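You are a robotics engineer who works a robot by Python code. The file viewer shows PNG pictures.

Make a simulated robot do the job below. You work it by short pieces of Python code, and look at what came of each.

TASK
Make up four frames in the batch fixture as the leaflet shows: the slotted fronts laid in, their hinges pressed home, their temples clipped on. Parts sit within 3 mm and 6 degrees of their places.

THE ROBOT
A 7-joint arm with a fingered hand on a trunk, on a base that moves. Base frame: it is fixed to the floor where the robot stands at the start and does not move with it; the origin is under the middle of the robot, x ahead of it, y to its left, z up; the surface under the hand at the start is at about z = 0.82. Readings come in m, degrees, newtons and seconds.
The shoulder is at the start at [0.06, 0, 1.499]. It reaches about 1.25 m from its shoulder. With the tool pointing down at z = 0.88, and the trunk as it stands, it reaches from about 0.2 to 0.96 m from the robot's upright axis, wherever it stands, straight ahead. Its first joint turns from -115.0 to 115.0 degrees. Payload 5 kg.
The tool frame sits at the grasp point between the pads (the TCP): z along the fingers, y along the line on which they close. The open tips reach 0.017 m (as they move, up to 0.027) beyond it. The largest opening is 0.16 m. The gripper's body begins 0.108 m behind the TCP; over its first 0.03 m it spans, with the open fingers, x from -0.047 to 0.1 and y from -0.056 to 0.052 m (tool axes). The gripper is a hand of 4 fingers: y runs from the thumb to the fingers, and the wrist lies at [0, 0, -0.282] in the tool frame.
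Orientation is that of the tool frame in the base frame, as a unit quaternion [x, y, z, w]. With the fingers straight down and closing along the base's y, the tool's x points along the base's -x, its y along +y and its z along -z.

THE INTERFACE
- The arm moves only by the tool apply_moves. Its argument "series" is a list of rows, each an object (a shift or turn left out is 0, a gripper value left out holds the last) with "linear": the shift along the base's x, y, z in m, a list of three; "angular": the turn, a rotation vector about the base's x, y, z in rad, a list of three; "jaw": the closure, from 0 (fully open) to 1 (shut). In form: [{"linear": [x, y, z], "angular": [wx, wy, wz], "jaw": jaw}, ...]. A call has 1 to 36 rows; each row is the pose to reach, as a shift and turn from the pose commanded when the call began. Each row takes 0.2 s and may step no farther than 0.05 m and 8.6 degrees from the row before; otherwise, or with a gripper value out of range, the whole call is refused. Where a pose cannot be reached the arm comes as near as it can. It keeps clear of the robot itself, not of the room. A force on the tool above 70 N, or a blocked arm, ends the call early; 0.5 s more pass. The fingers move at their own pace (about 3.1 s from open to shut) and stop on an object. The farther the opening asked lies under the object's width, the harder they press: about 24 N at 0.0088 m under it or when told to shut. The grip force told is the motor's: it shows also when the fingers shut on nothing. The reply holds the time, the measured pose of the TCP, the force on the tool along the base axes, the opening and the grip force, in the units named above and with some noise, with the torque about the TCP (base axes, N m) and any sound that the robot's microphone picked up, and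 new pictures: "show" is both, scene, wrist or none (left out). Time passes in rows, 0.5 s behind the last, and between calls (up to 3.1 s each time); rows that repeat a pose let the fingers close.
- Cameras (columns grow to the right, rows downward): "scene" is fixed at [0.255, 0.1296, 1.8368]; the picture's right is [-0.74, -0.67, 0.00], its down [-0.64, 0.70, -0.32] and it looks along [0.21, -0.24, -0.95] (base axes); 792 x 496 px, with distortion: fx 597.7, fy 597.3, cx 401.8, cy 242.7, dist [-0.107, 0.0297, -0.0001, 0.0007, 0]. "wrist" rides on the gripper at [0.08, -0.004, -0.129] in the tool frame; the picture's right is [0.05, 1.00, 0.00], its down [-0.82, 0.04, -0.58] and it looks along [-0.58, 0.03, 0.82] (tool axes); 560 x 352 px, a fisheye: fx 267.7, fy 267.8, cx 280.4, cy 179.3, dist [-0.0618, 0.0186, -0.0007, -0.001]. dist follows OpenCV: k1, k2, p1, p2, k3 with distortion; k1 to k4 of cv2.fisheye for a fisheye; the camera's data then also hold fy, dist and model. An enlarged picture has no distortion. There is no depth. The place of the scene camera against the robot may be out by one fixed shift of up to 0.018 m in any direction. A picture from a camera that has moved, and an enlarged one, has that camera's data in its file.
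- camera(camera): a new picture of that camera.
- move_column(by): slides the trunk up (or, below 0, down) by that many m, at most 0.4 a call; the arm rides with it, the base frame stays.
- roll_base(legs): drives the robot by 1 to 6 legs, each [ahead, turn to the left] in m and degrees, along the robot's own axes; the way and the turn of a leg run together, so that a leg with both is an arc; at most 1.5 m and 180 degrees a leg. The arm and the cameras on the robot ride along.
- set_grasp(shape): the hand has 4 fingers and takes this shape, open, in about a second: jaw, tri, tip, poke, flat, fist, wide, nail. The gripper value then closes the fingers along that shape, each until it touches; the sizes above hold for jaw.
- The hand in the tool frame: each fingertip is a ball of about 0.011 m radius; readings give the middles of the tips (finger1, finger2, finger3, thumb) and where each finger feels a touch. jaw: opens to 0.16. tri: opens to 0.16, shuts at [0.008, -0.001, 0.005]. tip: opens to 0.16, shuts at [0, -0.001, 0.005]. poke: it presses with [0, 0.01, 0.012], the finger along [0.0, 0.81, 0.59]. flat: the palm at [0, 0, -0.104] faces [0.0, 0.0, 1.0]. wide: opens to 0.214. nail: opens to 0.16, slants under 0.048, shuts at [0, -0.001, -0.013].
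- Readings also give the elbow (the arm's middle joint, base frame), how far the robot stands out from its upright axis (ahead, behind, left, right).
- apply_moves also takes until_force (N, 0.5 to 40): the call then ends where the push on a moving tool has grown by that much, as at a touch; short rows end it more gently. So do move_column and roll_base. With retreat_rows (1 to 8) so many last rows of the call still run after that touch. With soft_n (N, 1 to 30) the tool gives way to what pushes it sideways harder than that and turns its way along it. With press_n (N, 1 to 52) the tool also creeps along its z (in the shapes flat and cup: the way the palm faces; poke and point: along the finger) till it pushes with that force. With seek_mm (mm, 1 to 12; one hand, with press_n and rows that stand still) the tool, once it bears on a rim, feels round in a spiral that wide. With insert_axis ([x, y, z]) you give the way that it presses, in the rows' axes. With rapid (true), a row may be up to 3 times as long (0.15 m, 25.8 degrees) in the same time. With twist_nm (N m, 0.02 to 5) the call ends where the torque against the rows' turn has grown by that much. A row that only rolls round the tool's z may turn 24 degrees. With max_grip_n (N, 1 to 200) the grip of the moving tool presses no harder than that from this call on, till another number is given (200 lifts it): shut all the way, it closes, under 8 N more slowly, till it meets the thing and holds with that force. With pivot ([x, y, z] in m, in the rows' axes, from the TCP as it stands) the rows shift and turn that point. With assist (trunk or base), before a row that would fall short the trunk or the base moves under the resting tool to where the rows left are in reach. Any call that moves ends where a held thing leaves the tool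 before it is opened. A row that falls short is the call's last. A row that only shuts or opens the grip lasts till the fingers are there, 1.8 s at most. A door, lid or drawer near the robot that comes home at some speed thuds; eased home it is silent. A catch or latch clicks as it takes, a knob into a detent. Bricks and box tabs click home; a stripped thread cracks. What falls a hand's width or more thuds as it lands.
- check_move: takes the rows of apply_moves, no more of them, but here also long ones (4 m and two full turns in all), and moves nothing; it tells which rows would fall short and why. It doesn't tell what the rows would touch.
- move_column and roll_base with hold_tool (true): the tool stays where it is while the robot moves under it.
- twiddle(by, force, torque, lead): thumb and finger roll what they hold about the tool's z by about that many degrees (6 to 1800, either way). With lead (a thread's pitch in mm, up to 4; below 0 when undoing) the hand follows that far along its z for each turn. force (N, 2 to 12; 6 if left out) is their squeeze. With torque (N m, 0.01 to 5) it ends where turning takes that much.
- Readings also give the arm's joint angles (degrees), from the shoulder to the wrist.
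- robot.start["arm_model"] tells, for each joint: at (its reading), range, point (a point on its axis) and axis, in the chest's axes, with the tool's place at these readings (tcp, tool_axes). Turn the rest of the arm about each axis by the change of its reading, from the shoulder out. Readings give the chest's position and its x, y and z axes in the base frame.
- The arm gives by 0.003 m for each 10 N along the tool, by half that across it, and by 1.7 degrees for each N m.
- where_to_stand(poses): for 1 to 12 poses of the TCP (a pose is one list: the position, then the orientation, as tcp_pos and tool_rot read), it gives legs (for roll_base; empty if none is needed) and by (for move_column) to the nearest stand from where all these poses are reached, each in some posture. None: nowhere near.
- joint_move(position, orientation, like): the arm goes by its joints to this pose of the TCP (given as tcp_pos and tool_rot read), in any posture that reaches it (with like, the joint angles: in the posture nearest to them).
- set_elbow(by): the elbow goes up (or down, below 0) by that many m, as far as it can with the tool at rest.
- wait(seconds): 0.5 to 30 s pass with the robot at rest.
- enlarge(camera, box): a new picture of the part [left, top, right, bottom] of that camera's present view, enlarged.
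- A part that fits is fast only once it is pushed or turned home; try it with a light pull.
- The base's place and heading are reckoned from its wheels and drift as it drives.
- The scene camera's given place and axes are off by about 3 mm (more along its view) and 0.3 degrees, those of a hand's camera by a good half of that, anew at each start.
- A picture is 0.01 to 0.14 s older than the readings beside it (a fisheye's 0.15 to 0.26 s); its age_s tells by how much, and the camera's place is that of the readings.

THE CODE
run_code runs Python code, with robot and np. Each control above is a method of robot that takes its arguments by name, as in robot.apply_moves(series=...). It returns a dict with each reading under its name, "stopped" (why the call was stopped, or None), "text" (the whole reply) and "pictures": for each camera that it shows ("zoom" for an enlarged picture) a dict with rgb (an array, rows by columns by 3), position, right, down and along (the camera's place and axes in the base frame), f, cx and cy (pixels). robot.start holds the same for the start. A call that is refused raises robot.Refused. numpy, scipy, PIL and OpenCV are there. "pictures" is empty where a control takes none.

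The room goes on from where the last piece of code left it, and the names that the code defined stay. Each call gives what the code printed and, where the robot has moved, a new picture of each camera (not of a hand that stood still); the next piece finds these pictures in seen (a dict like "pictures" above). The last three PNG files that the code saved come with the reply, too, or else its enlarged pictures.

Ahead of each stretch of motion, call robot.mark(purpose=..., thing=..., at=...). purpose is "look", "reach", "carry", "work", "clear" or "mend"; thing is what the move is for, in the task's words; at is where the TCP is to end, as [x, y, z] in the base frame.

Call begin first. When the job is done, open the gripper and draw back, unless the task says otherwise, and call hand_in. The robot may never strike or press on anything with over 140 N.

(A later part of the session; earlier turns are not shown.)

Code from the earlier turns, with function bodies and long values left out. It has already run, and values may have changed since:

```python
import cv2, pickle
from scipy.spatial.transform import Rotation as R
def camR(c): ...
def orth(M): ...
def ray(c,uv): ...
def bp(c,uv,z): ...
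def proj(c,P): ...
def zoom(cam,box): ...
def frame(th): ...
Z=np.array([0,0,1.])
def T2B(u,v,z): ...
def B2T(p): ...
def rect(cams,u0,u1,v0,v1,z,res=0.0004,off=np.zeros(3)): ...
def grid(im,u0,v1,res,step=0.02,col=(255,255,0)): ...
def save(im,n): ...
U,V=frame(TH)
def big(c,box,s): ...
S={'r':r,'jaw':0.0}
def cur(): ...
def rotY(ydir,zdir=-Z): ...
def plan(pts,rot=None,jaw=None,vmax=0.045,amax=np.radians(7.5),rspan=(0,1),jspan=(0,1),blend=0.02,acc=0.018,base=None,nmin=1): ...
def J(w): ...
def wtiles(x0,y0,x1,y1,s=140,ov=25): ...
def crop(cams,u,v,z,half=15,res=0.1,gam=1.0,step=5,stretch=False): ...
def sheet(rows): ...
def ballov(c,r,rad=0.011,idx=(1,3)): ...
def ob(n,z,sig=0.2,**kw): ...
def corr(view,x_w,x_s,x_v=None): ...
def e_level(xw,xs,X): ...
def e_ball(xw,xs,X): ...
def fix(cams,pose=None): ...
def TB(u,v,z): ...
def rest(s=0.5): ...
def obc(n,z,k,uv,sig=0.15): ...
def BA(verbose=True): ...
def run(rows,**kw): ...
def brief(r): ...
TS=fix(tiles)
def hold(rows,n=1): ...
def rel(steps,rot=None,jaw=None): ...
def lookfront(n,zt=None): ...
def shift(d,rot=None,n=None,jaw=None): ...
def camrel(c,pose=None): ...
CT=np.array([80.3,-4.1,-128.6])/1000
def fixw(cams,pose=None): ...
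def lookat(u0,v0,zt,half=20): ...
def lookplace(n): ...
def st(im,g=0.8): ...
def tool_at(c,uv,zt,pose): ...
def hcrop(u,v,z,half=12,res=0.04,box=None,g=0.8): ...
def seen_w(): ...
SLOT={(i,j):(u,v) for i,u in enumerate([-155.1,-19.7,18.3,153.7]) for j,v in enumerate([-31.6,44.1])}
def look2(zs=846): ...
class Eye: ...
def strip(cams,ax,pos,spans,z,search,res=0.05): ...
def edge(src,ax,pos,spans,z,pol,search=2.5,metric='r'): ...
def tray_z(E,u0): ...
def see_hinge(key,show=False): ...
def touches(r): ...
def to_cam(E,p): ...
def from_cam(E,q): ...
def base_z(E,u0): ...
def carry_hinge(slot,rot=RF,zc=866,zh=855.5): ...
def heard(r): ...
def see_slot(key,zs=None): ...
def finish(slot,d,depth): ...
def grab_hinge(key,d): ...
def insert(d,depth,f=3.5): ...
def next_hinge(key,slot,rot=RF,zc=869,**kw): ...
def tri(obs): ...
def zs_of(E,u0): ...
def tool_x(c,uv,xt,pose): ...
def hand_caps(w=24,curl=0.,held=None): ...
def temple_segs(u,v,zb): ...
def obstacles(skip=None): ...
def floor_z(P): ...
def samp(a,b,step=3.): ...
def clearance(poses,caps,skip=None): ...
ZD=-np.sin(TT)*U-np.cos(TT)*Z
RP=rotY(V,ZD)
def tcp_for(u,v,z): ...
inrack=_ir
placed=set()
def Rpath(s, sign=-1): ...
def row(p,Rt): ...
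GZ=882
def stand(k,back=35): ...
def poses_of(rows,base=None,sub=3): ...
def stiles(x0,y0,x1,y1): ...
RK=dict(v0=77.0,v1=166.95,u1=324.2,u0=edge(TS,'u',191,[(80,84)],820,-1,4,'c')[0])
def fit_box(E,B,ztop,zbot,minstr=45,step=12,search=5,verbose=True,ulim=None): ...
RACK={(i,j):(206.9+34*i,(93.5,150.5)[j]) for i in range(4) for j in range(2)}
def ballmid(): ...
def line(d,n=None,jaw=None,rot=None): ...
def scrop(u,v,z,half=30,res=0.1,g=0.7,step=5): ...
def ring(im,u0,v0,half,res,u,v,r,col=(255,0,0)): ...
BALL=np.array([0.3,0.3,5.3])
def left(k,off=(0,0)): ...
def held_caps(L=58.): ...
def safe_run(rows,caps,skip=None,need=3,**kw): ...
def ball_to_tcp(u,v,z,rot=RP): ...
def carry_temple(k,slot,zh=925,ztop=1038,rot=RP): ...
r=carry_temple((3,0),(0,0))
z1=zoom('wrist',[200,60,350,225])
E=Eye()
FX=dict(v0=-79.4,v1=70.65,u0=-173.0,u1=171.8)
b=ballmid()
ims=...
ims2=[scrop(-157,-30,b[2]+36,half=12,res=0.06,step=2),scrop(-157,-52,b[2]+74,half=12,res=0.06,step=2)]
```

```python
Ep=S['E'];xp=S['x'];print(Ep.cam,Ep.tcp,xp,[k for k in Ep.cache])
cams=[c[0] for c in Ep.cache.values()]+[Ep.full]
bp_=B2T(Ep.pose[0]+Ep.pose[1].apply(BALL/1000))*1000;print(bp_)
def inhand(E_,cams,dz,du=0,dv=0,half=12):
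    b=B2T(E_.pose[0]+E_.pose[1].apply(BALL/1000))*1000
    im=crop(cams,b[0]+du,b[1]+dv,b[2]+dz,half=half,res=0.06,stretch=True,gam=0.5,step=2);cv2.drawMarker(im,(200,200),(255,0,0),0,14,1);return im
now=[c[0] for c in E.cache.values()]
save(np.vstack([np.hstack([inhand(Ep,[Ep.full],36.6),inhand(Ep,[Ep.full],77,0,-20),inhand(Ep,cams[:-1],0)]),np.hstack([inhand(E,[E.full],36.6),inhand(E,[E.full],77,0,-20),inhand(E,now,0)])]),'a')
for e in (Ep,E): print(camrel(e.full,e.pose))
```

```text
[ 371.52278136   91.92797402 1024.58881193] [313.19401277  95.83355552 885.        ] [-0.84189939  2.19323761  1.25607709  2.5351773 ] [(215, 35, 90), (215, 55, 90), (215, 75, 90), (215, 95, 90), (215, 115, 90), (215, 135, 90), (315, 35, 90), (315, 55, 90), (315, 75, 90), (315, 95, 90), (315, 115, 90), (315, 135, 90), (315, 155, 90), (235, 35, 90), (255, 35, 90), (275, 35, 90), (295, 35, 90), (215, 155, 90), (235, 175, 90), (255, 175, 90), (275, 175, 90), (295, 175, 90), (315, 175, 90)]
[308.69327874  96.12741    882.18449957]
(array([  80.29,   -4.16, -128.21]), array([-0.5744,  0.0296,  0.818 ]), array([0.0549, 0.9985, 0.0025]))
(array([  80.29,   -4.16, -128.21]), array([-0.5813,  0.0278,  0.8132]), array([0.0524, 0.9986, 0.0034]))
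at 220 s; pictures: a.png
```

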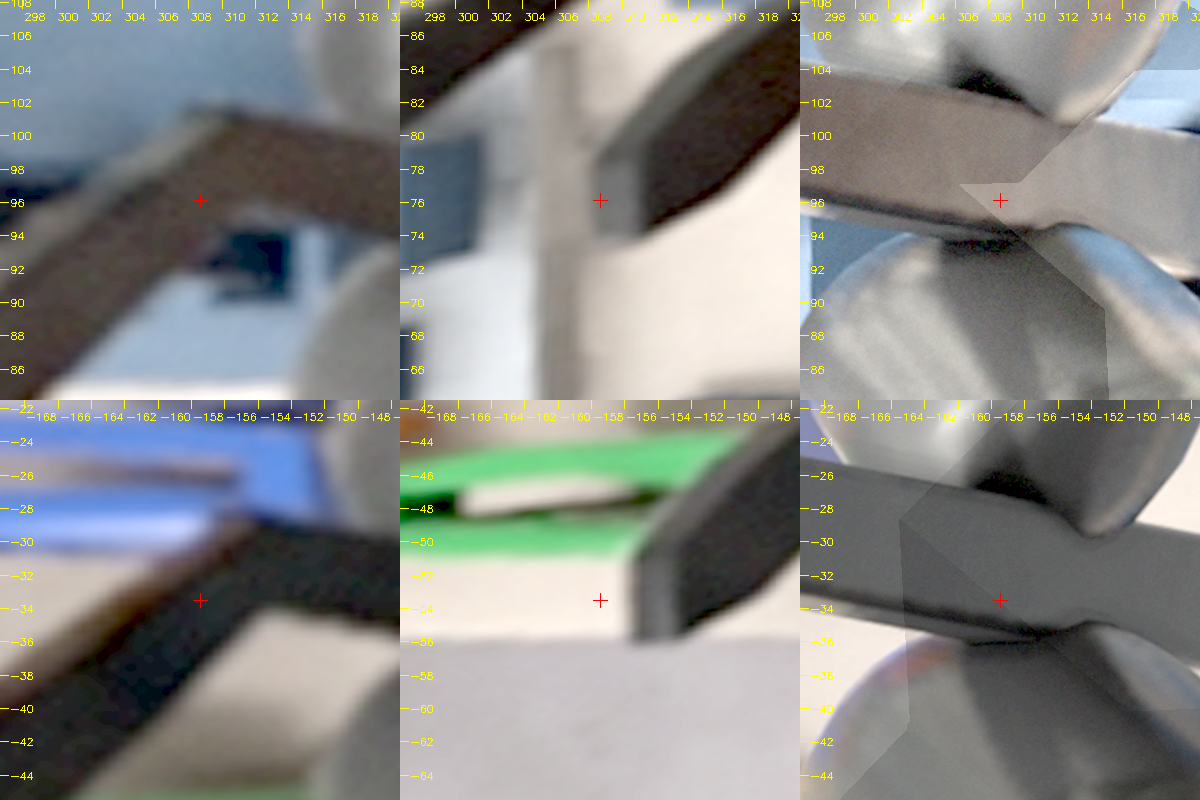

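```python
_al=np.array([-0.5771,0.0297,0.8161]);_al/=np.linalg.norm(_al);_ri=np.array([0.0512,0.9987,0.0002]);_ri-=_al*(_ri@_al);_ri/=np.linalg.norm(_ri)
MCT=np.array([_ri,np.cross(_al,_ri),_al])   # rows: camera axes in the tool frame
def est_pose(c,pose):
    Rc=R.from_matrix(orth(camR(c)).T@MCT);Rt=R.from_rotvec(0.5*(Rc*pose[1].inv()).as_rotvec())*pose[1]
    return 0.5*(pose[0]+np.array(c['position'])-Rt.apply(CT)),Rt
def fixw(cams,pose=None):
    pose=pose or est_pose(cams[0],cur());out=[]
    for c in cams:
        d=dict(c);d['position']=pose[0]+pose[1].apply(CT);d['right'],d['down'],d['along']=pose[1].apply(MCT);out.append(d)
    return fix(out,pose)
def _init(s):
    c=robot.camera(camera='wrist')['pictures']['wrist'];s.pose=est_pose(c,cur());s.full=fixw([c],s.pose)[0];s.cache={}
    s.cam=B2T(s.full['position'])*1000;s.tcp=B2T(s.pose[0])*1000;s.ball=B2T(s.pose[0]+s.pose[1].apply(BALL/1000))*1000
Eye.__init__=_init
def fork_rows(d,rot,L,steps):
    """shift the fork by d (mm) and turn about it; steps: (share of side move, share of drop)"""
    arm=np.array([4.5,0,2.8+L]);rows=[]
    for a,b in steps:
        Rr=R.from_rotvec(np.radians(np.array(rot,float)*a));s=np.array([d[0]*a,d[1]*a,d[2]*b])+Rr.apply(arm)-arm
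        rows+=rel([s],rot=np.array(rot,float)*a)
    return rows
def see_fork(L=58.5,zs=846):
    E=Eye();b=E.ball;zf=b[2]-L;print('ball',b.round(2),'fork z %.1f'%zf)
    ims=[E.crop(b[0]+2,b[1],zf,half=10,res=0.05,g=0.55),E.crop(b[0]+2,b[1],zs,half=10,res=0.05,g=0.6),E.crop(b[0]+2,b[1]+2,zf+95,half=10,res=0.05,g=0.55)]
    save(np.hstack(ims),'a');return E
r=run(fork_rows((-3.3,2.5,-6.5),(2.2,0,-1.5),58.5,[(0.3,0.1),(0.75,0.4),(1,0.8),(1,1)]),until_force=3);rest(0.6);E=see_fork()
```

```text
t=221.3 uvz=[-154.4  -32.1  919.1] rot=[ 2.09  0.11 -1.55] F(uvz)=[-0.5 -0.2  0.8] w=4.4 g=11.1 stop=None
   | touch: [-, [-0.0001, 0.005, 0.0063], -, [-0.0005, -0.0042, 0.0045]]
   err vs cmd [ 0.6  1.2 -0.4] [-0.23 -0.09  0.14]
t=221.9 uvz=[-154.5  -32.   919.2] rot=[ 2.09  0.11 -1.55] F(uvz)=[-0.   0.1 -0.8] w=4.4 g=11.6 stop=None
   | mean force: [-0.07, 0.39, -0.19]
   | touch: [-, [-0.0002, 0.0047, 0.0065], -, [0.0002, -0.0037, 0.0046]]
ball [-158.16  -31.44  916.43] fork z 857.9
at 222 s; pictures: scene, wrist, a.png
```

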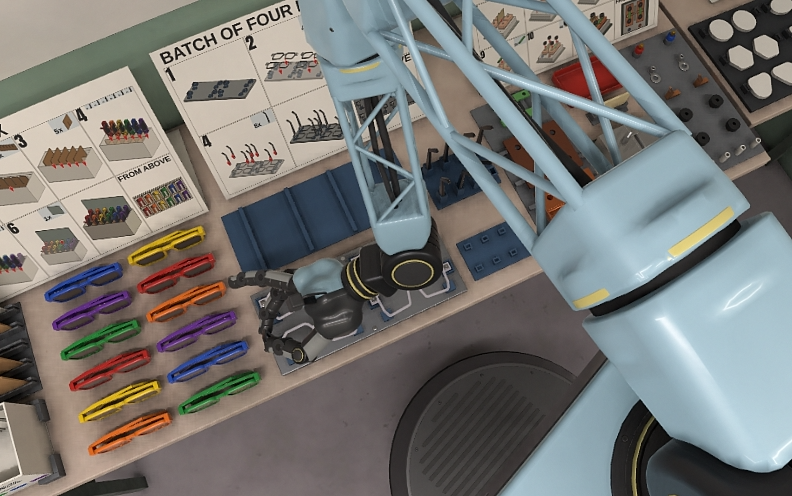

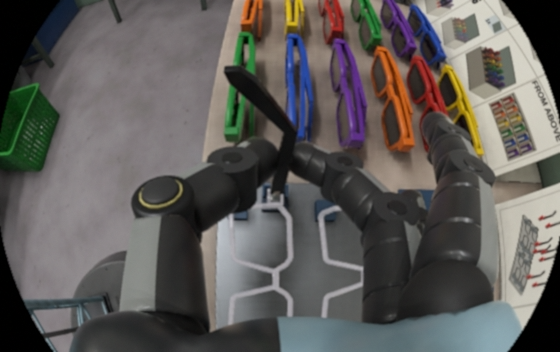

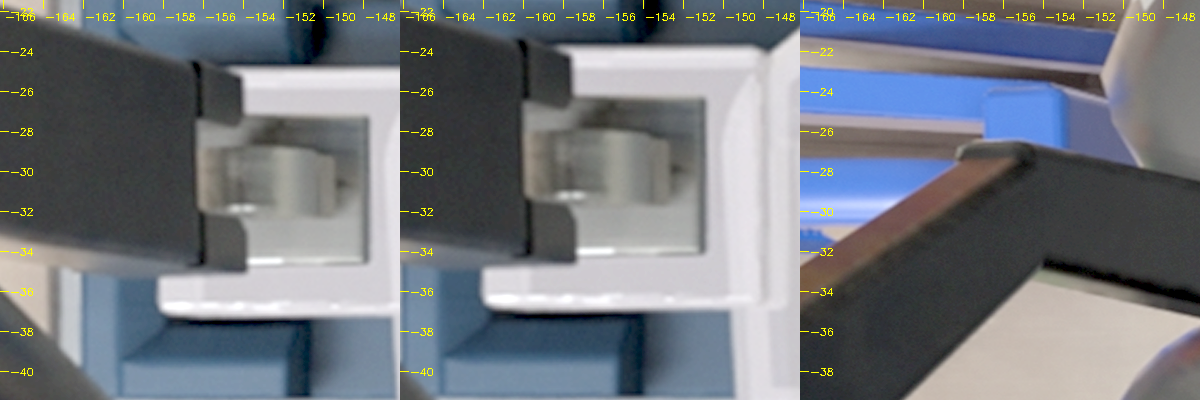

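```python
see_fork()
```

```text
ball [-158.16  -31.44  916.43] fork z 857.9
at 222 s; pictures: a.png
```

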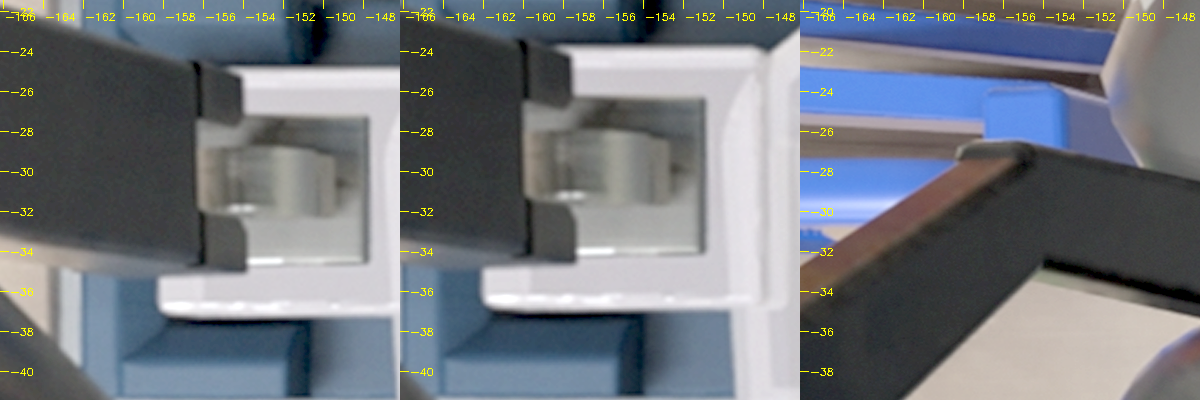

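```python
c=B2T(cur()[0])*1000
robot.mark(purpose='work',thing='temple',at=TB(c[0]+0.7,c[1]-0.2,c[2]-11).tolist())
rows=rel([(0.7,-0.2,-1.5),(0.7,-0.2,-3.5),(0.7,-0.2,-5.5),(0.7,-0.2,-7.5),(0.7,-0.2,-9),(0.7,-0.2,-10.5),(0.7,-0.2,-12),(0.7,-0.2,-13)])
r=run(rows,until_force=9)
print(r['text'])
rest(0.5);see_fork()
```

```text
t=223.9 uvz=[-154.8  -33.3  906.9] rot=[ 2.09  0.11 -1.55] F(uvz)=[ 0.9 -0.4  2.2] w=4.4 g=11.2 stop=None
   | touch: [-, [0.0, 0.0052, 0.005], -, [0.0, -0.0044, 0.0043]]
   err vs cmd [-0.5  0.2  0.4] [-0.23 -0.09  0.14]
clock: 223.9
tcp_pos: [0.5056, 0.1527, 0.9069]
tool_rot: [0.739, 0.489, 0.397, -0.238]
ft_force: [-0.7, -0.7, 2.2]
moment: [0.01, -0.05, 0.01]
gripper_width: 0.0044
gripper_force: 11.2
shape: tip
fingertips: [[0.0297, 0.0952, 0.0053], [0.0007, 0.0124, 0.0062], [-0.0305, 0.0954, 0.0043], [0.0002, -0.0136, 0.0044]]
touch: [-, [0.0, 0.0052, 0.005], -, [0.0, -0.0044, 0.0043]]
joint angles: [14.6, 84.3, 4.2, 120.3, -62.1, -59.6, 58.3]
elbow: [0.5428, -0.1279, 1.5011]
joints allow a turn about the tool's z of: [210.0, -260.0]
trunk travel left (down, up): [-0.852, 0.138]
robot x, y, heading: [-0.0011, 0.0002, -0.5]
stands out: [0.632, 0.31, 0.35, 0.35]
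chest position: [-0.0017, -0.0002, 1.4973]
chest axes: [[1.0, -0.0048, 0.0], [0.0048, 1.0, 0.0], [0.0, 0.0, 1.0]]
stops so far: 1, the hardest at 74 N
t=224.4 uvz=[-154.7  -33.2  907. ] rot=[ 2.09  0.11 -1.55] F(uvz)=[-0.9  0.3  2.8] w=4.4 g=10.8 stop=None
   | mean force: [0.45, -0.35, 1.91]
   | touch: [-, [-0.0007, 0.0052, 0.0052], -, [0.0002, -0.0042, 0.0055]]
ball [-158.44  -33.27  904.29] fork z 845.8
at 224 s; pictures: scene, wrist, a.png
```

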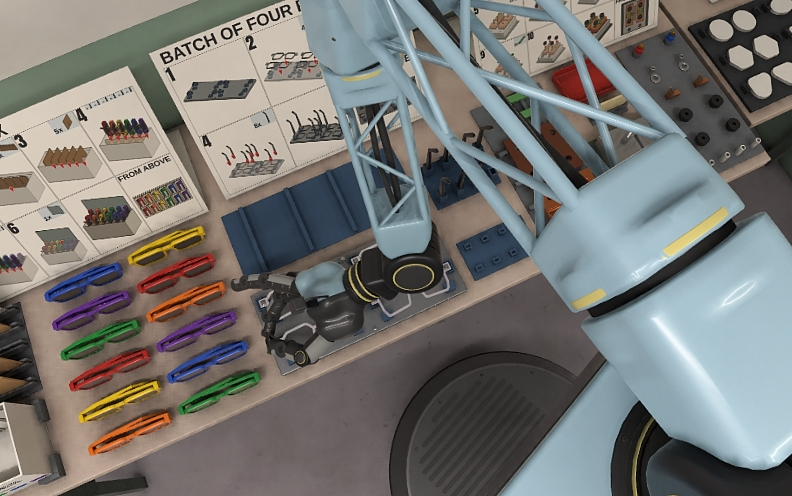

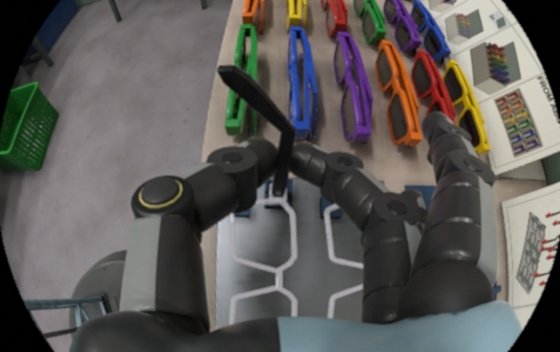

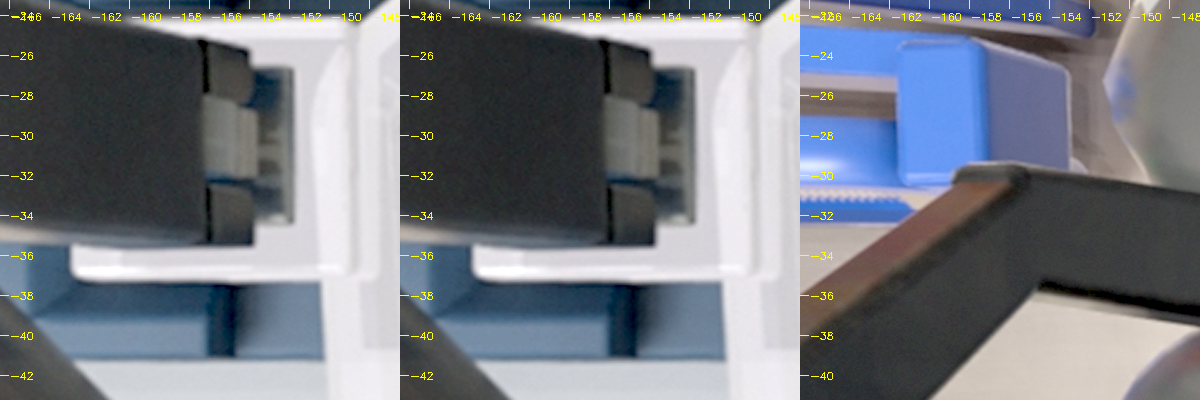

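```python
rows=rel([(0,0,-1.5),(0,0,-2.5),(0,0,-3.5),(0,0,-4.5)])
r=run(rows,until_force=10)
print(heard(r))
rest(0.5);see_fork()
```

```text
t=225.4 uvz=[-154.2  -33.3  905.2] rot=[ 2.01  0.35 -1.44] F(uvz)=[-0.7  0.2 10.7] w=4.8 g=10.9 stop=None
   | touch: [-, [0.001, 0.0053, 0.005], -, [0.0, -0.0036, 0.0054]]
   | heard: snap
   err vs cmd [0.1 0.2 3.2] [-0.31  0.15  0.26]
['heard: snap']
t=225.9 uvz=[-154.2  -33.3  905.2] rot=[ 2.01  0.35 -1.44] F(uvz)=[-0.8  0.8 10.9] w=4.8 g=10.8 stop=None
   | mean force: [1.48, 0.25, 11.03]
   | touch: [-, [0.0001, 0.0042, 0.0051], -, [-0.0002, -0.004, 0.0049]]
ball [-158.23  -32.72  902.2 ] fork z 843.7
at 226 s; pictures: scene, wrist, a.png
```

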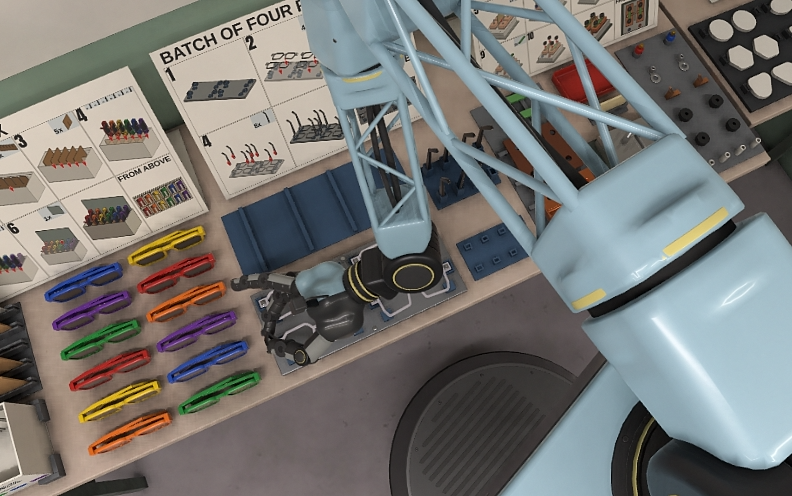

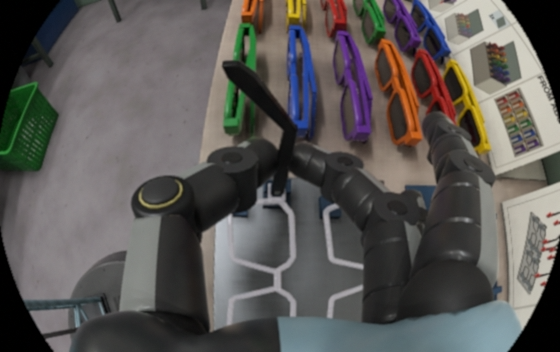

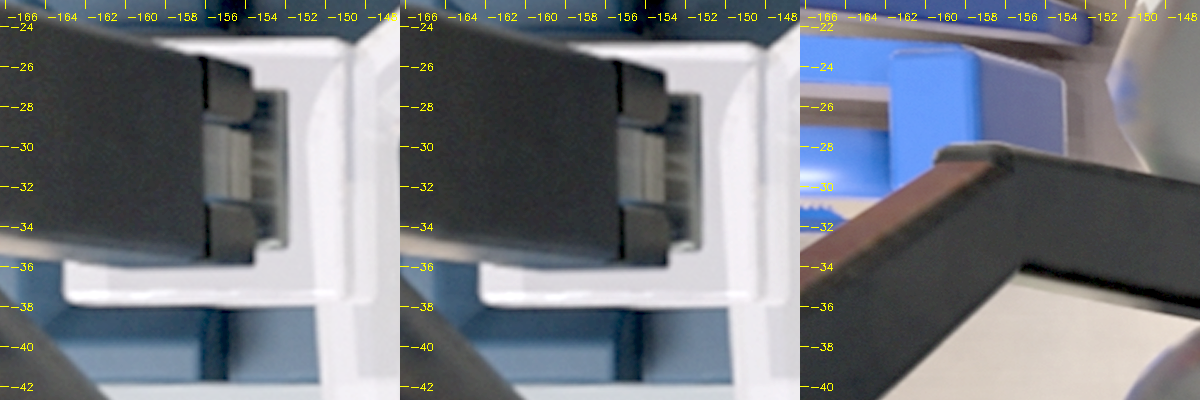

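```python
r=run(rel([(0,0,3),(0,0,5.5),(0,0,6.5),(0,0,6.5),(0,0,6.5)]))
print(heard(r));see_fork(L=56)
```

```text
t=227.0 uvz=[-153.5  -33.7  909. ] rot=[ 2.05  0.13 -1.42] F(uvz)=[ 0.9  0.  -0.4] w=4.8 g=11.3 stop=None
   | mean force: [0.41, -0.35, -0.25]
   | touch: [-, [0.0, 0.0061, 0.0046], -, [-0.0004, -0.0053, 0.0058]]
   err vs cmd [ 0.8 -0.2  0.5] [-0.27 -0.07  0.27]
[]
ball [-158.06  -33.1   906.13] fork z 850.1
at 227 s; pictures: scene, wrist, a.png
```

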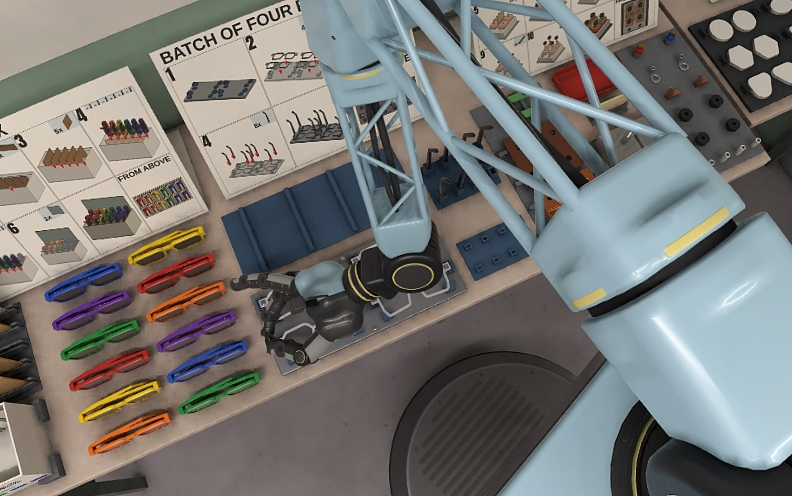

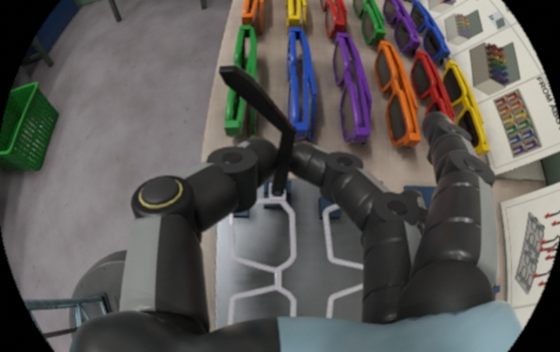

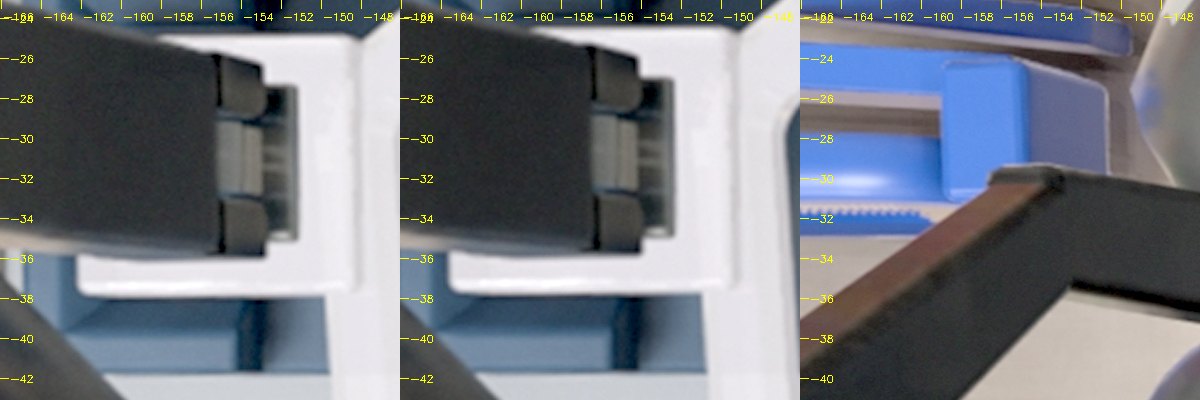

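```python
ORDER=[((3,0),(0,0)),((3,1),(0,1)),((2,0),(1,0)),((2,1),(1,1)),((1,0),(2,0)),((1,1),(2,1)),((0,0),(3,0)),((0,1),(3,1))]
def ret_rows(k,base=None,ztop=1010,back=30,sb=35,vmax=0.045):
    p0,R0=base or cur();b=B2T(p0)*1000;s=B2T(stand(k,sb))*1000
    p1=p0-ZD*back/1000;q=B2T(p1)*1000
    pts=[p1,TB(q[0]+25,q[1],ztop),TB(s[0]+12,s[1],ztop),stand(k,sb)]
    return plan(pts,RP,blend=[0.015,0.05,0.05],acc=0.007,rspan=(0.1,0.6),base=(p0,R0),vmax=vmax)
sv=(set(inrack),set(placed))
for i in range(7):
    k0,sl=ORDER[i];k=ORDER[i+1][0];inrack.discard(k0);placed.add(sl)
    base=(ball_to_tcp(SLOT[sl][0]-2,SLOT[sl][1],903),RP)
    for zt_ in (960,985,1010,1030):
        rows=ret_rows(k,base,zt_);ps=poses_of(rows,base)
        print(sl,k,zt_,len(rows),clearance(ps,hand_caps(24,0.)))
inrack.clear();inrack.update(sv[0]);placed.clear();placed.update(sv[1])
```

```text
(0, 0) (3, 1) 960 19 ((np.float64(-16.6), 35, ('rack', (0, 0)), [0.0, -25.0, 4.0]), (np.float64(37.9), 56, [-30.0, 124.0, -14.0]))
(0, 0) (3, 1) 985 20 ((np.float64(6.2), 0, ('slot', (0, 0)), [0.0, 23.0, 5.0]), (np.float64(37.9), 59, [-30.0, 124.0, -14.0]))
(0, 0) (3, 1) 1010 21 ((np.float64(6.2), 0, ('slot', (0, 0)), [0.0, 23.0, 5.0]), (np.float64(37.9), 62, [-30.0, 124.0, -14.0]))
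(0, 0) (3, 1) 1030 22 ((np.float64(6.2), 0, ('slot', (0, 0)), [0.0, 23.0, 5.0]), (np.float64(37.9), 65, [-30.0, 124.0, -14.0]))
(0, 1) (2, 0) 960 18 ((np.float64(-12.0), 40, ('rack', (2, 0)), [0.0, -25.0, 4.0]), (np.float64(38.4), 53, [-30.0, 99.0, -42.0]))
(0, 1) (2, 0) 985 19 ((np.float64(5.1), 42, ('rack', (2, 0)), [0.0, -25.0, 4.0]), (np.float64(38.4), 56, [-30.0, 99.0, -42.0]))
(0, 1) (2, 0) 1010 20 ((np.float64(6.2), 0, ('slot', (0, 1)), [0.0, 23.0, 5.0]), (np.float64(38.4), 59, [-30.0, 99.0, -42.0]))
(0, 1) (2, 0) 1030 21 ((np.float64(6.2), 0, ('slot', (0, 1)), [0.0, 23.0, 5.0]), (np.float64(38.4), 62, [-30.0, 99.0, -42.0]))
(1, 0) (2, 1) 960 16 ((np.float64(-14.4), 30, ('rack', (1, 1)), [0.0, 25.0, 2.0]), (np.float64(42.7), 0, [-30.0, 106.0, -35.0]))
(1, 0) (2, 1) 985 17 ((np.float64(6.2), 0, ('slot', (1, 0)), [0.0, 23.0, 5.0]), (np.float64(42.7), 0, [-30.0, 106.0, -35.0]))
(1, 0) (2, 1) 1010 18 ((np.float64(6.2), 0, ('slot', (1, 0)), [0.0, 23.0, 5.0]), (np.float64(42.7), 0, [-30.0, 106.0, -35.0]))
(1, 0) (2, 1) 1030 19 ((np.float64(6.2), 0, ('slot', (1, 0)), [0.0, 23.0, 5.0]), (np.float64(42.7), 0, [-30.0, 106.0, -35.0]))
(1, 1) (1, 0) 960 14 ((np.float64(-8.8), 28, ('rack', (1, 0)), [0.0, -25.0, 4.0]), (np.float64(42.5), 0, [-30.0, 124.0, -14.0]))
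(1, 1) (1, 0) 985 15 ((np.float64(5.8), 30, ('rack', (1, 0)), [0.0, -25.0, 4.0]), (np.float64(42.5), 0, [-30.0, 124.0, -14.0]))
(1, 1) (1, 0) 1010 16 ((np.float64(6.2), 0, ('slot', (1, 1)), [0.0, 23.0, 5.0]), (np.float64(42.5), 0, [-30.0, 124.0, -14.0]))
(1, 1) (1, 0) 1030 17 ((np.float64(6.2), 0, ('slot', (1, 1)), [0.0, 23.0, 5.0]), (np.float64(42.5), 0, [-30.0, 124.0, -14.0]))
(2, 0) (1, 1) 960 15 ((np.float64(-11.4), 20, ('rack', (0, 1)), [-30.0, 95.0, -47.0]), (np.float64(42.7), 0, [-30.0, 106.0, -35.0]))
(2, 0) (1, 1) 985 15 ((np.float64(6.2), 0, ('slot', (2, 0)), [0.0, 23.0, 5.0]), (np.float64(42.8), 0, [-30.0, 106.0, -35.0]))
(2, 0) (1, 1) 1010 16 ((np.float64(6.2), 0, ('slot', (2, 0)), [0.0, 23.0, 5.0]), (np.float64(42.8), 0, [-30.0, 106.0, -35.0]))
(2, 0) (1, 1) 1030 17 ((np.float64(6.2), 0, ('slot', (2, 0)), [0.0, 23.0, 5.0]), (np.float64(42.8), 0, [-30.0, 106.0, -35.0]))
(2, 1) (0, 0) 960 12 ((np.float64(-6.1), 23, ('rack', (0, 0)), [0.0, -25.0, 4.0]), (np.float64(42.6), 0, [-30.0, 124.0, -14.0]))
(2, 1) (0, 0) 985 13 ((np.float64(6.2), 0, ('slot', (2, 1)), [0.0, 23.0, 5.0]), (np.float64(42.6), 0, [-30.0, 124.0, -14.0]))
(2, 1) (0, 0) 1010 14 ((np.float64(6.2), 0, ('slot', (2, 1)), [0.0, 23.0, 5.0]), (np.float64(42.6), 0, [-30.0, 124.0, -14.0]))
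(2, 1) (0, 0) 1030 15 ((np.float64(6.2), 0, ('slot', (2, 1)), [0.0, 23.0, 5.0]), (np.float64(42.6), 0, [-30.0, 124.0, -14.0]))
(3, 0) (0, 1) 960 12 ((np.float64(6.2), 0, ('slot', (3, 0)), [0.0, 23.0, 5.0]), (np.float64(37.1), 35, [-30.0, 132.0, -5.0]))
(3, 0) (0, 1) 985 13 ((np.float64(6.2), 0, ('slot', (3, 0)), [0.0, 23.0, 5.0]), (np.float64(37.1), 38, [-30.0, 132.0, -5.0]))
(3, 0) (0, 1) 1010 14 ((np.float64(6.2), 0, ('slot', (3, 0)), [0.0, 23.0, 5.0]), (np.float64(37.1), 41, [-30.0, 132.0, -5.0]))
(3, 0) (0, 1) 1030 15 ((np.float64(6.2), 0, ('slot', (3, 0)), [0.0, 23.0, 5.0]), (np.float64(37.1), 44, [-30.0, 132.0, -5.0]))
at 227 s; pictures: none, as the robot has not moved
```

```python
def left(k,off=(0,0)):
    E=Eye();x,cnt=fit_box(E,RK,823,820);d=np.array([RACK[k][0]+off[0],RACK[k][1]+off[1],GZ])+x[:3]-E.ball;print('left',d.round(2));S['x']=x;S['E']=E;return d
def release(slot,dz=0.,w=0.024):
    placed.add(slot);c=B2T(cur()[0])*1000
    robot.mark(purpose='clear',thing='temple',at=(cur()[0]+Z*dz/1000).tolist())
    rows=(rel([(0,0,dz*0.6),(0,0,dz)]) if abs(dz)>0.2 else [])+rel([(0,0,dz)],jaw=J(w))
    return run(rows)
def go_next(k,slot,sb=35):
    robot.mark(purpose='reach',thing='temple',at=stand(k,sb).tolist())
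    rows=ret_rows(k,ztop=1012,sb=sb)
    print('own',clearance(poses_of(rows),hand_caps(24,0.))[0])
    safe_run(rows,hand_caps(24,0.),skip=('s',slot),need=5);return rest(0.5)
r=release((0,0),-3.2);print(heard(r))
```

```text
t=229.1 uvz=[-153.2  -33.9  905.2] rot=[ 2.01  0.16 -1.51] F(uvz)=[-0.   0.6  0.1] w=25.5 g=0.0 stop=None
   err vs cmd [ 1.1 -0.4 -0.1] [-0.31 -0.04  0.19]
[]
at 229 s; pictures: scene, wrist
```

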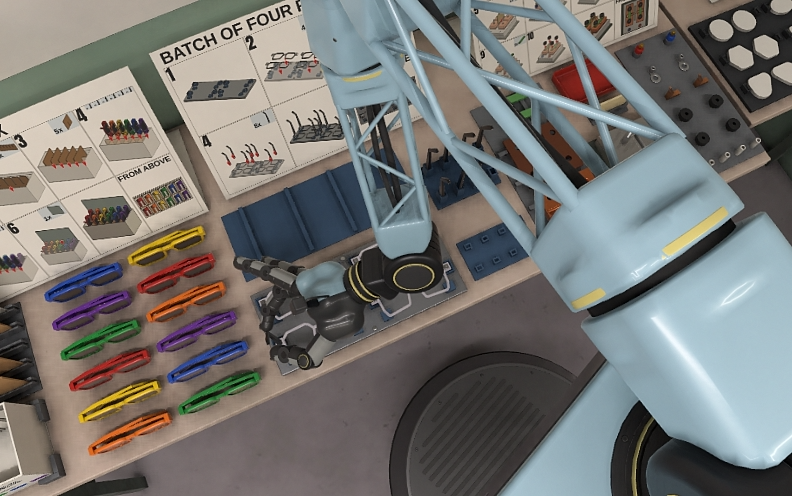

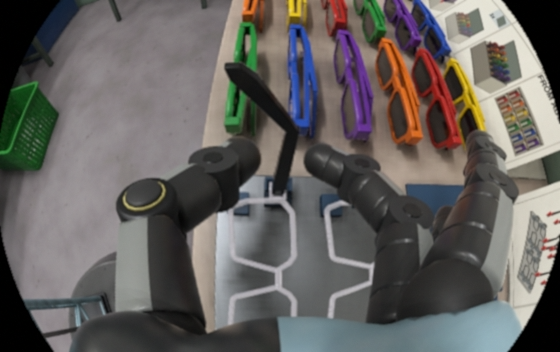

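```python
k=(3,1);go_next(k,(0,0));d=left(k)
E=S['E'];save(np.hstack([E.crop(RACK[k][0],RACK[k][1],851.5,half=14,res=0.07,g=0.6),E.crop(RACK[k][0],RACK[k][1],917.5,half=14,res=0.07,g=0.6)]),'a')
```

```text
own (np.float64(4.4), 0, ('slot', (0, 0)), [0.0, 23.0, 5.0])
21 ((np.float64(16.0), 53, ('rack', (3, 1)), [0.0, -25.0, 4.0]), (np.float64(37.9), 62, [-30.0, 124.0, -14.0])) every row is in reach
t=233.8 uvz=[340.3 152.9 904.7] rot=[ 0.44  0.18 -0.05] F(uvz)=[0.4 0.1 0.2] w=25.5 g=0.0 stop=None
   err vs cmd [ 0.1  1.  -0.1] [0.13 0.14 0.14]
t=234.3 uvz=[340.9 151.3 903.6] rot=[0.49 0.15 0.04] F(uvz)=[ 0.7 -0.2  1. ] w=25.5 g=0.0 stop=None
   | mean force: [-0.27, 0.08, 0.22]
fit [0.86 1.93 0.23 1.68] inliers v0,v1,u0,u1 [2, 10, 0, 3] of 17 rms 0.03
left [-26.62   0.46 -18.31]
at 234 s; pictures: scene, wrist, a.png
```

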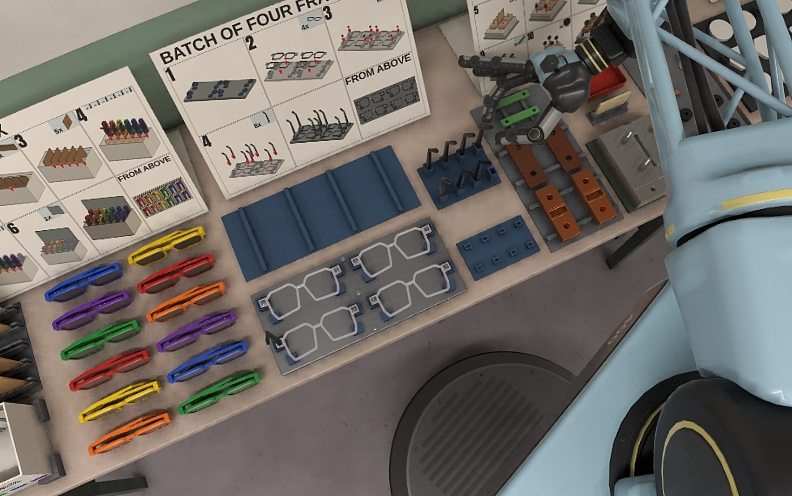

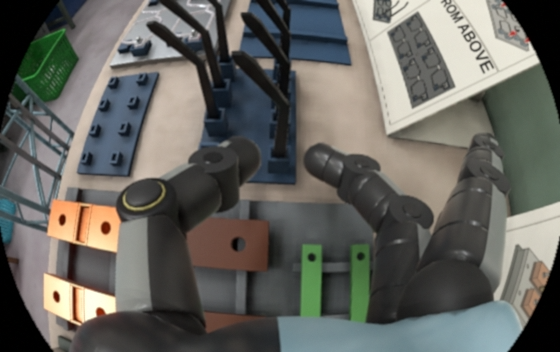

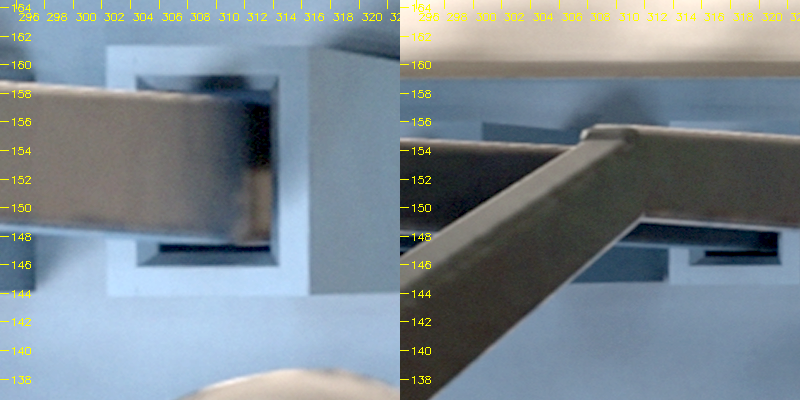

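```python
a=zoom('scene',[215,95,365,190]);b=zoom('scene',[245,280,375,380]);c=zoom('scene',[340,60,430,130])
print(type(a))
```

```text
<class 'dict'>
at 234 s; pictures: 1157_zoom.png, 1158_zoom.png, 1159_zoom.png
```

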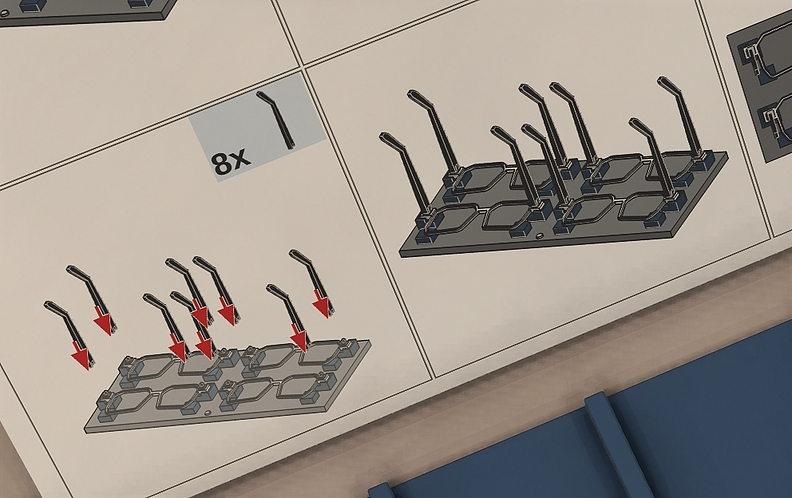

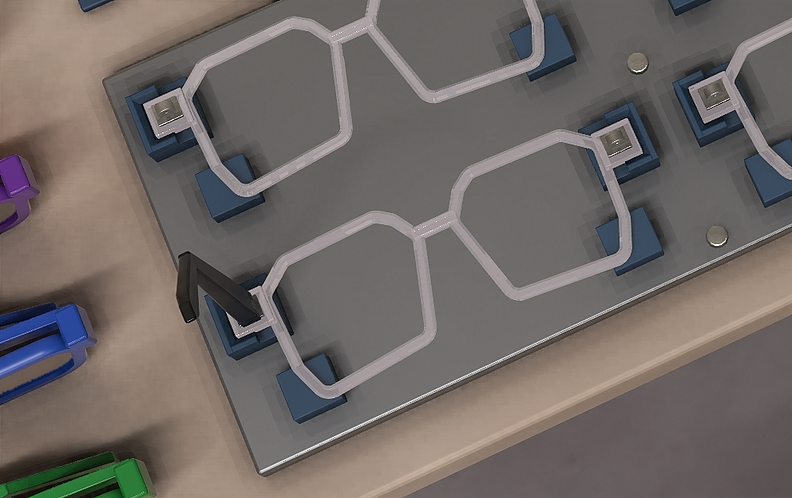

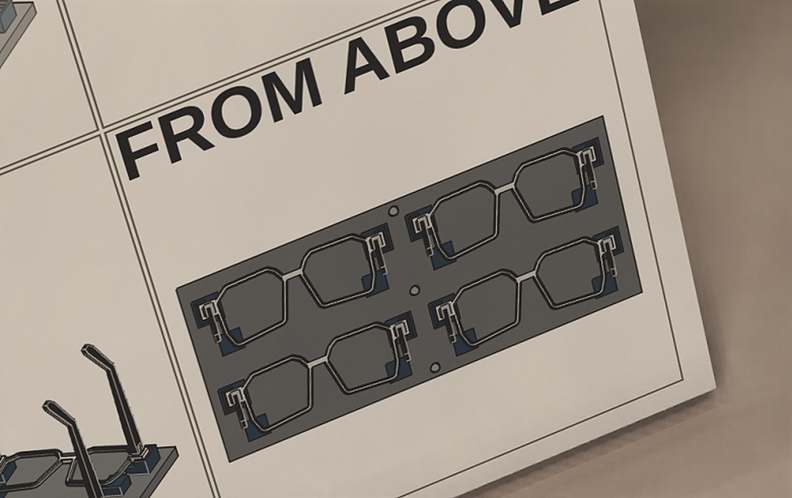

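```python
def see_grip(k):
    E=S['E'];b=E.ball;print('ball',b.round(2))
    save(np.hstack([E.crop(RACK[k][0],RACK[k][1],851.5,half=14,res=0.07,g=0.6),E.crop(b[0],b[1],b[2],half=16,res=0.08,g=0.6),E.crop(RACK[k][0],RACK[k][1],917.5,half=14,res=0.07,g=0.6)]),'a')
d=d+np.array([-0.6,0,0]);robot.mark(purpose='reach',thing='temple',at=(cur()[0]+(U*d[0]+V*d[1]+Z*d[2])/1000).tolist())
run(line(d));rest(0.5);d=left(k,(-0.6,0));see_grip(k)
```

```text
t=235.5 uvz=[312.3 151.7 886. ] rot=[0.43 0.06 0.07] F(uvz)=[-0.6  0.6 -0.1] w=25.5 g=0.1 stop=None
   err vs cmd [-0.7 -0.6 -0.5] [0.12 0.02 0.25]
t=236.0 uvz=[312.6 151.8 886.2] rot=[ 0.5   0.08 -0.15] F(uvz)=[-0.6  0.3 -0.4] w=25.5 g=0.0 stop=None
   | mean force: [-0.06, 0.13, -0.53]
fit [-0.38  0.95  1.06  0.73] inliers v0,v1,u0,u1 [3, 10, 2, 4] of 21 rms 0.04
left [-0.19 -0.43 -0.56]
ball [308.11 151.88 883.61]
at 236 s; pictures: scene, wrist, a.png
```

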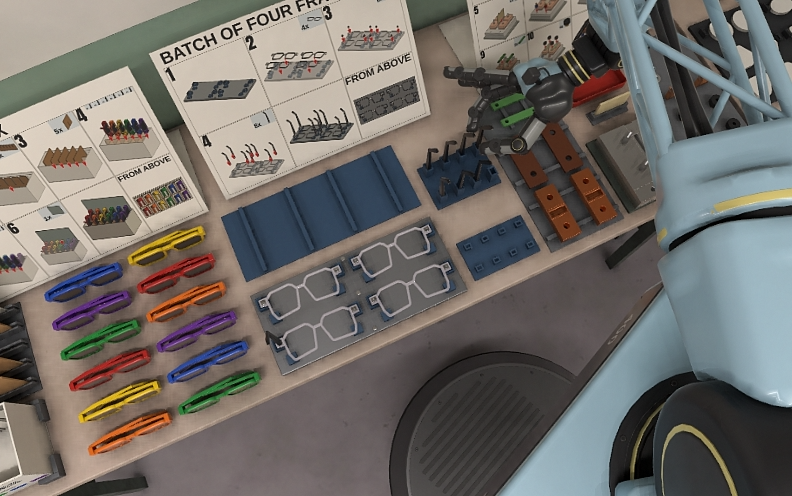

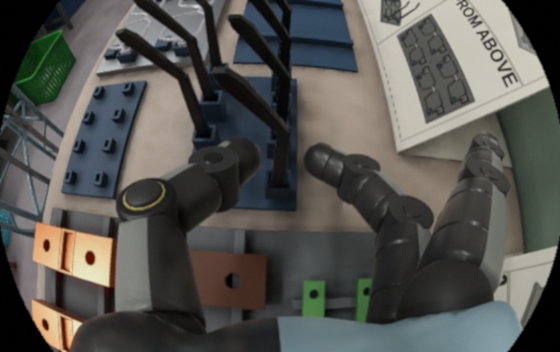

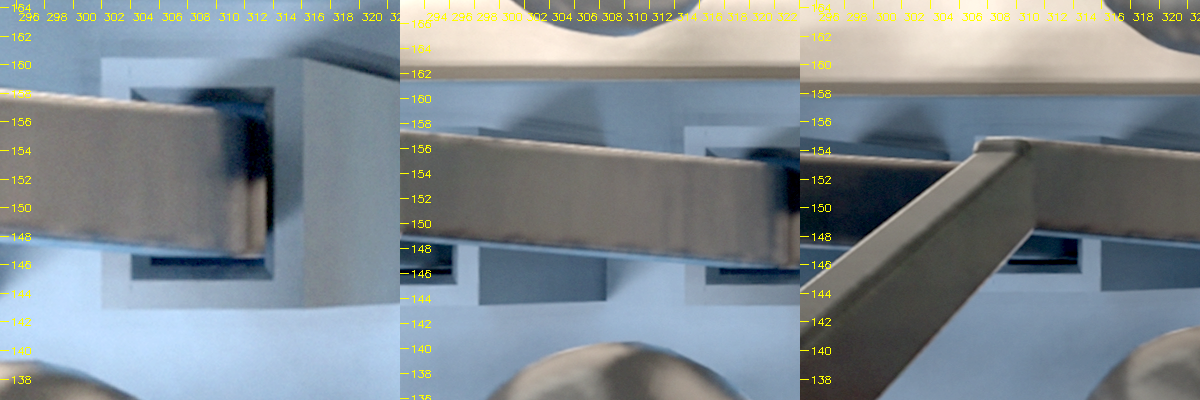

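```python
r=run(rel([(0,-1.2,-0.5)]*1,jaw=J(0.02))+rel([(0,-1.2,-0.5)]*3,jaw=1.0),max_grip_n=7.5)
rest(0.5);S['E']=Eye();see_grip(k)
```

```text
t=238.5 uvz=[312.7 150.8 886.4] rot=[ 0.5   0.08 -0.15] F(uvz)=[ 0.2 -0.6  0.2] w=7.1 g=7.8 stop=None
   | mean force: [0.43, 0.16, -0.21]
   | touch: [-, [0.0005, 0.0042, 0.0052], -, [0.0004, -0.0033, 0.0044]]
   err vs cmd [-0.3 -0.3  0.4] [0.19 0.04 0.04]
t=239.0 uvz=[312.7 150.8 886.4] rot=[ 0.5   0.08 -0.15] F(uvz)=[ 0.3 -0.2 -0.3] w=7.1 g=7.6 stop=None
   | mean force: [0.32, -0.28, -0.31]
   | touch: [-, [-0.0002, 0.004, 0.005], -, [0.0, -0.0042, 0.0041]]
ball [308.68 151.28 883.46]
at 239 s; pictures: scene, wrist, a.png
```

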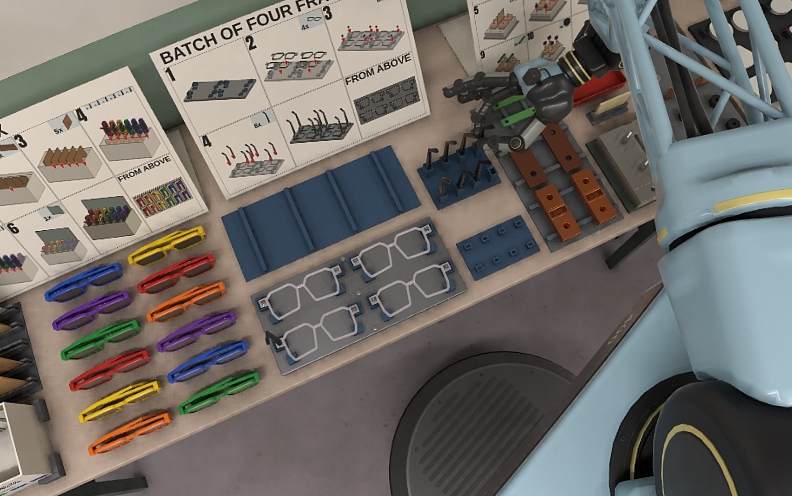

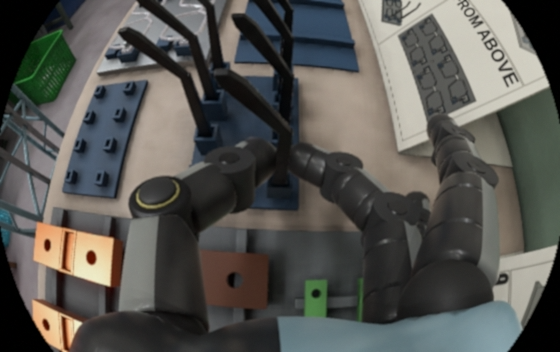

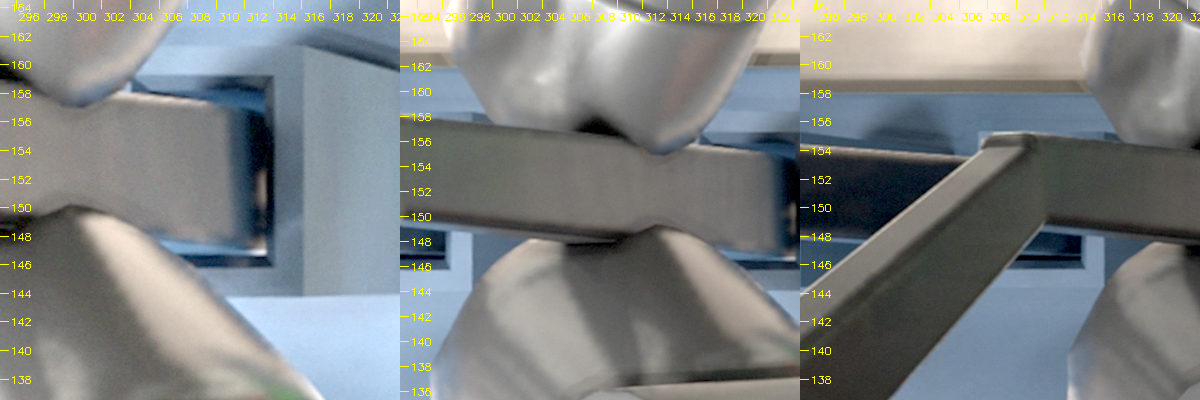

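```python
carry_temple(k,(0,1),zh=921);E=see_fork(L=57.5)
```

```text
23 ((np.float64(6.0), 68, ('hinge', (0, 1)), [-44.0, 0.0, 36.0]), (np.float64(2.6), 0, [-44.0, 0.0, 36.0])) every row is in reach
t=244.1 uvz=[-151.1   46.4  922.8] rot=[-0.31  0.06  0.09] F(uvz)=[-0.5  0.5  0.2] w=5.4 g=11.0 stop=None
   | touch: [-, [0.0002, 0.0043, 0.005], -, [0.0004, -0.004, 0.0043]]
   err vs cmd [-0.8  2.3 -0.6] [-0.12  0.1   0.13]
t=244.7 uvz=[-151.    46.2  922.6] rot=[-0.43 -0.04  0.34] F(uvz)=[-0.6 -0.2 -0.2] w=5.4 g=11.1 stop=None
   | mean force: [0.22, -0.28, -0.25]
   | touch: [-, [-0.0002, 0.0037, 0.0046], -, [0.0008, -0.0041, 0.004]]
ball [-155.59   46.08  920.21] fork z 862.7
at 245 s; pictures: scene, wrist, a.png
```

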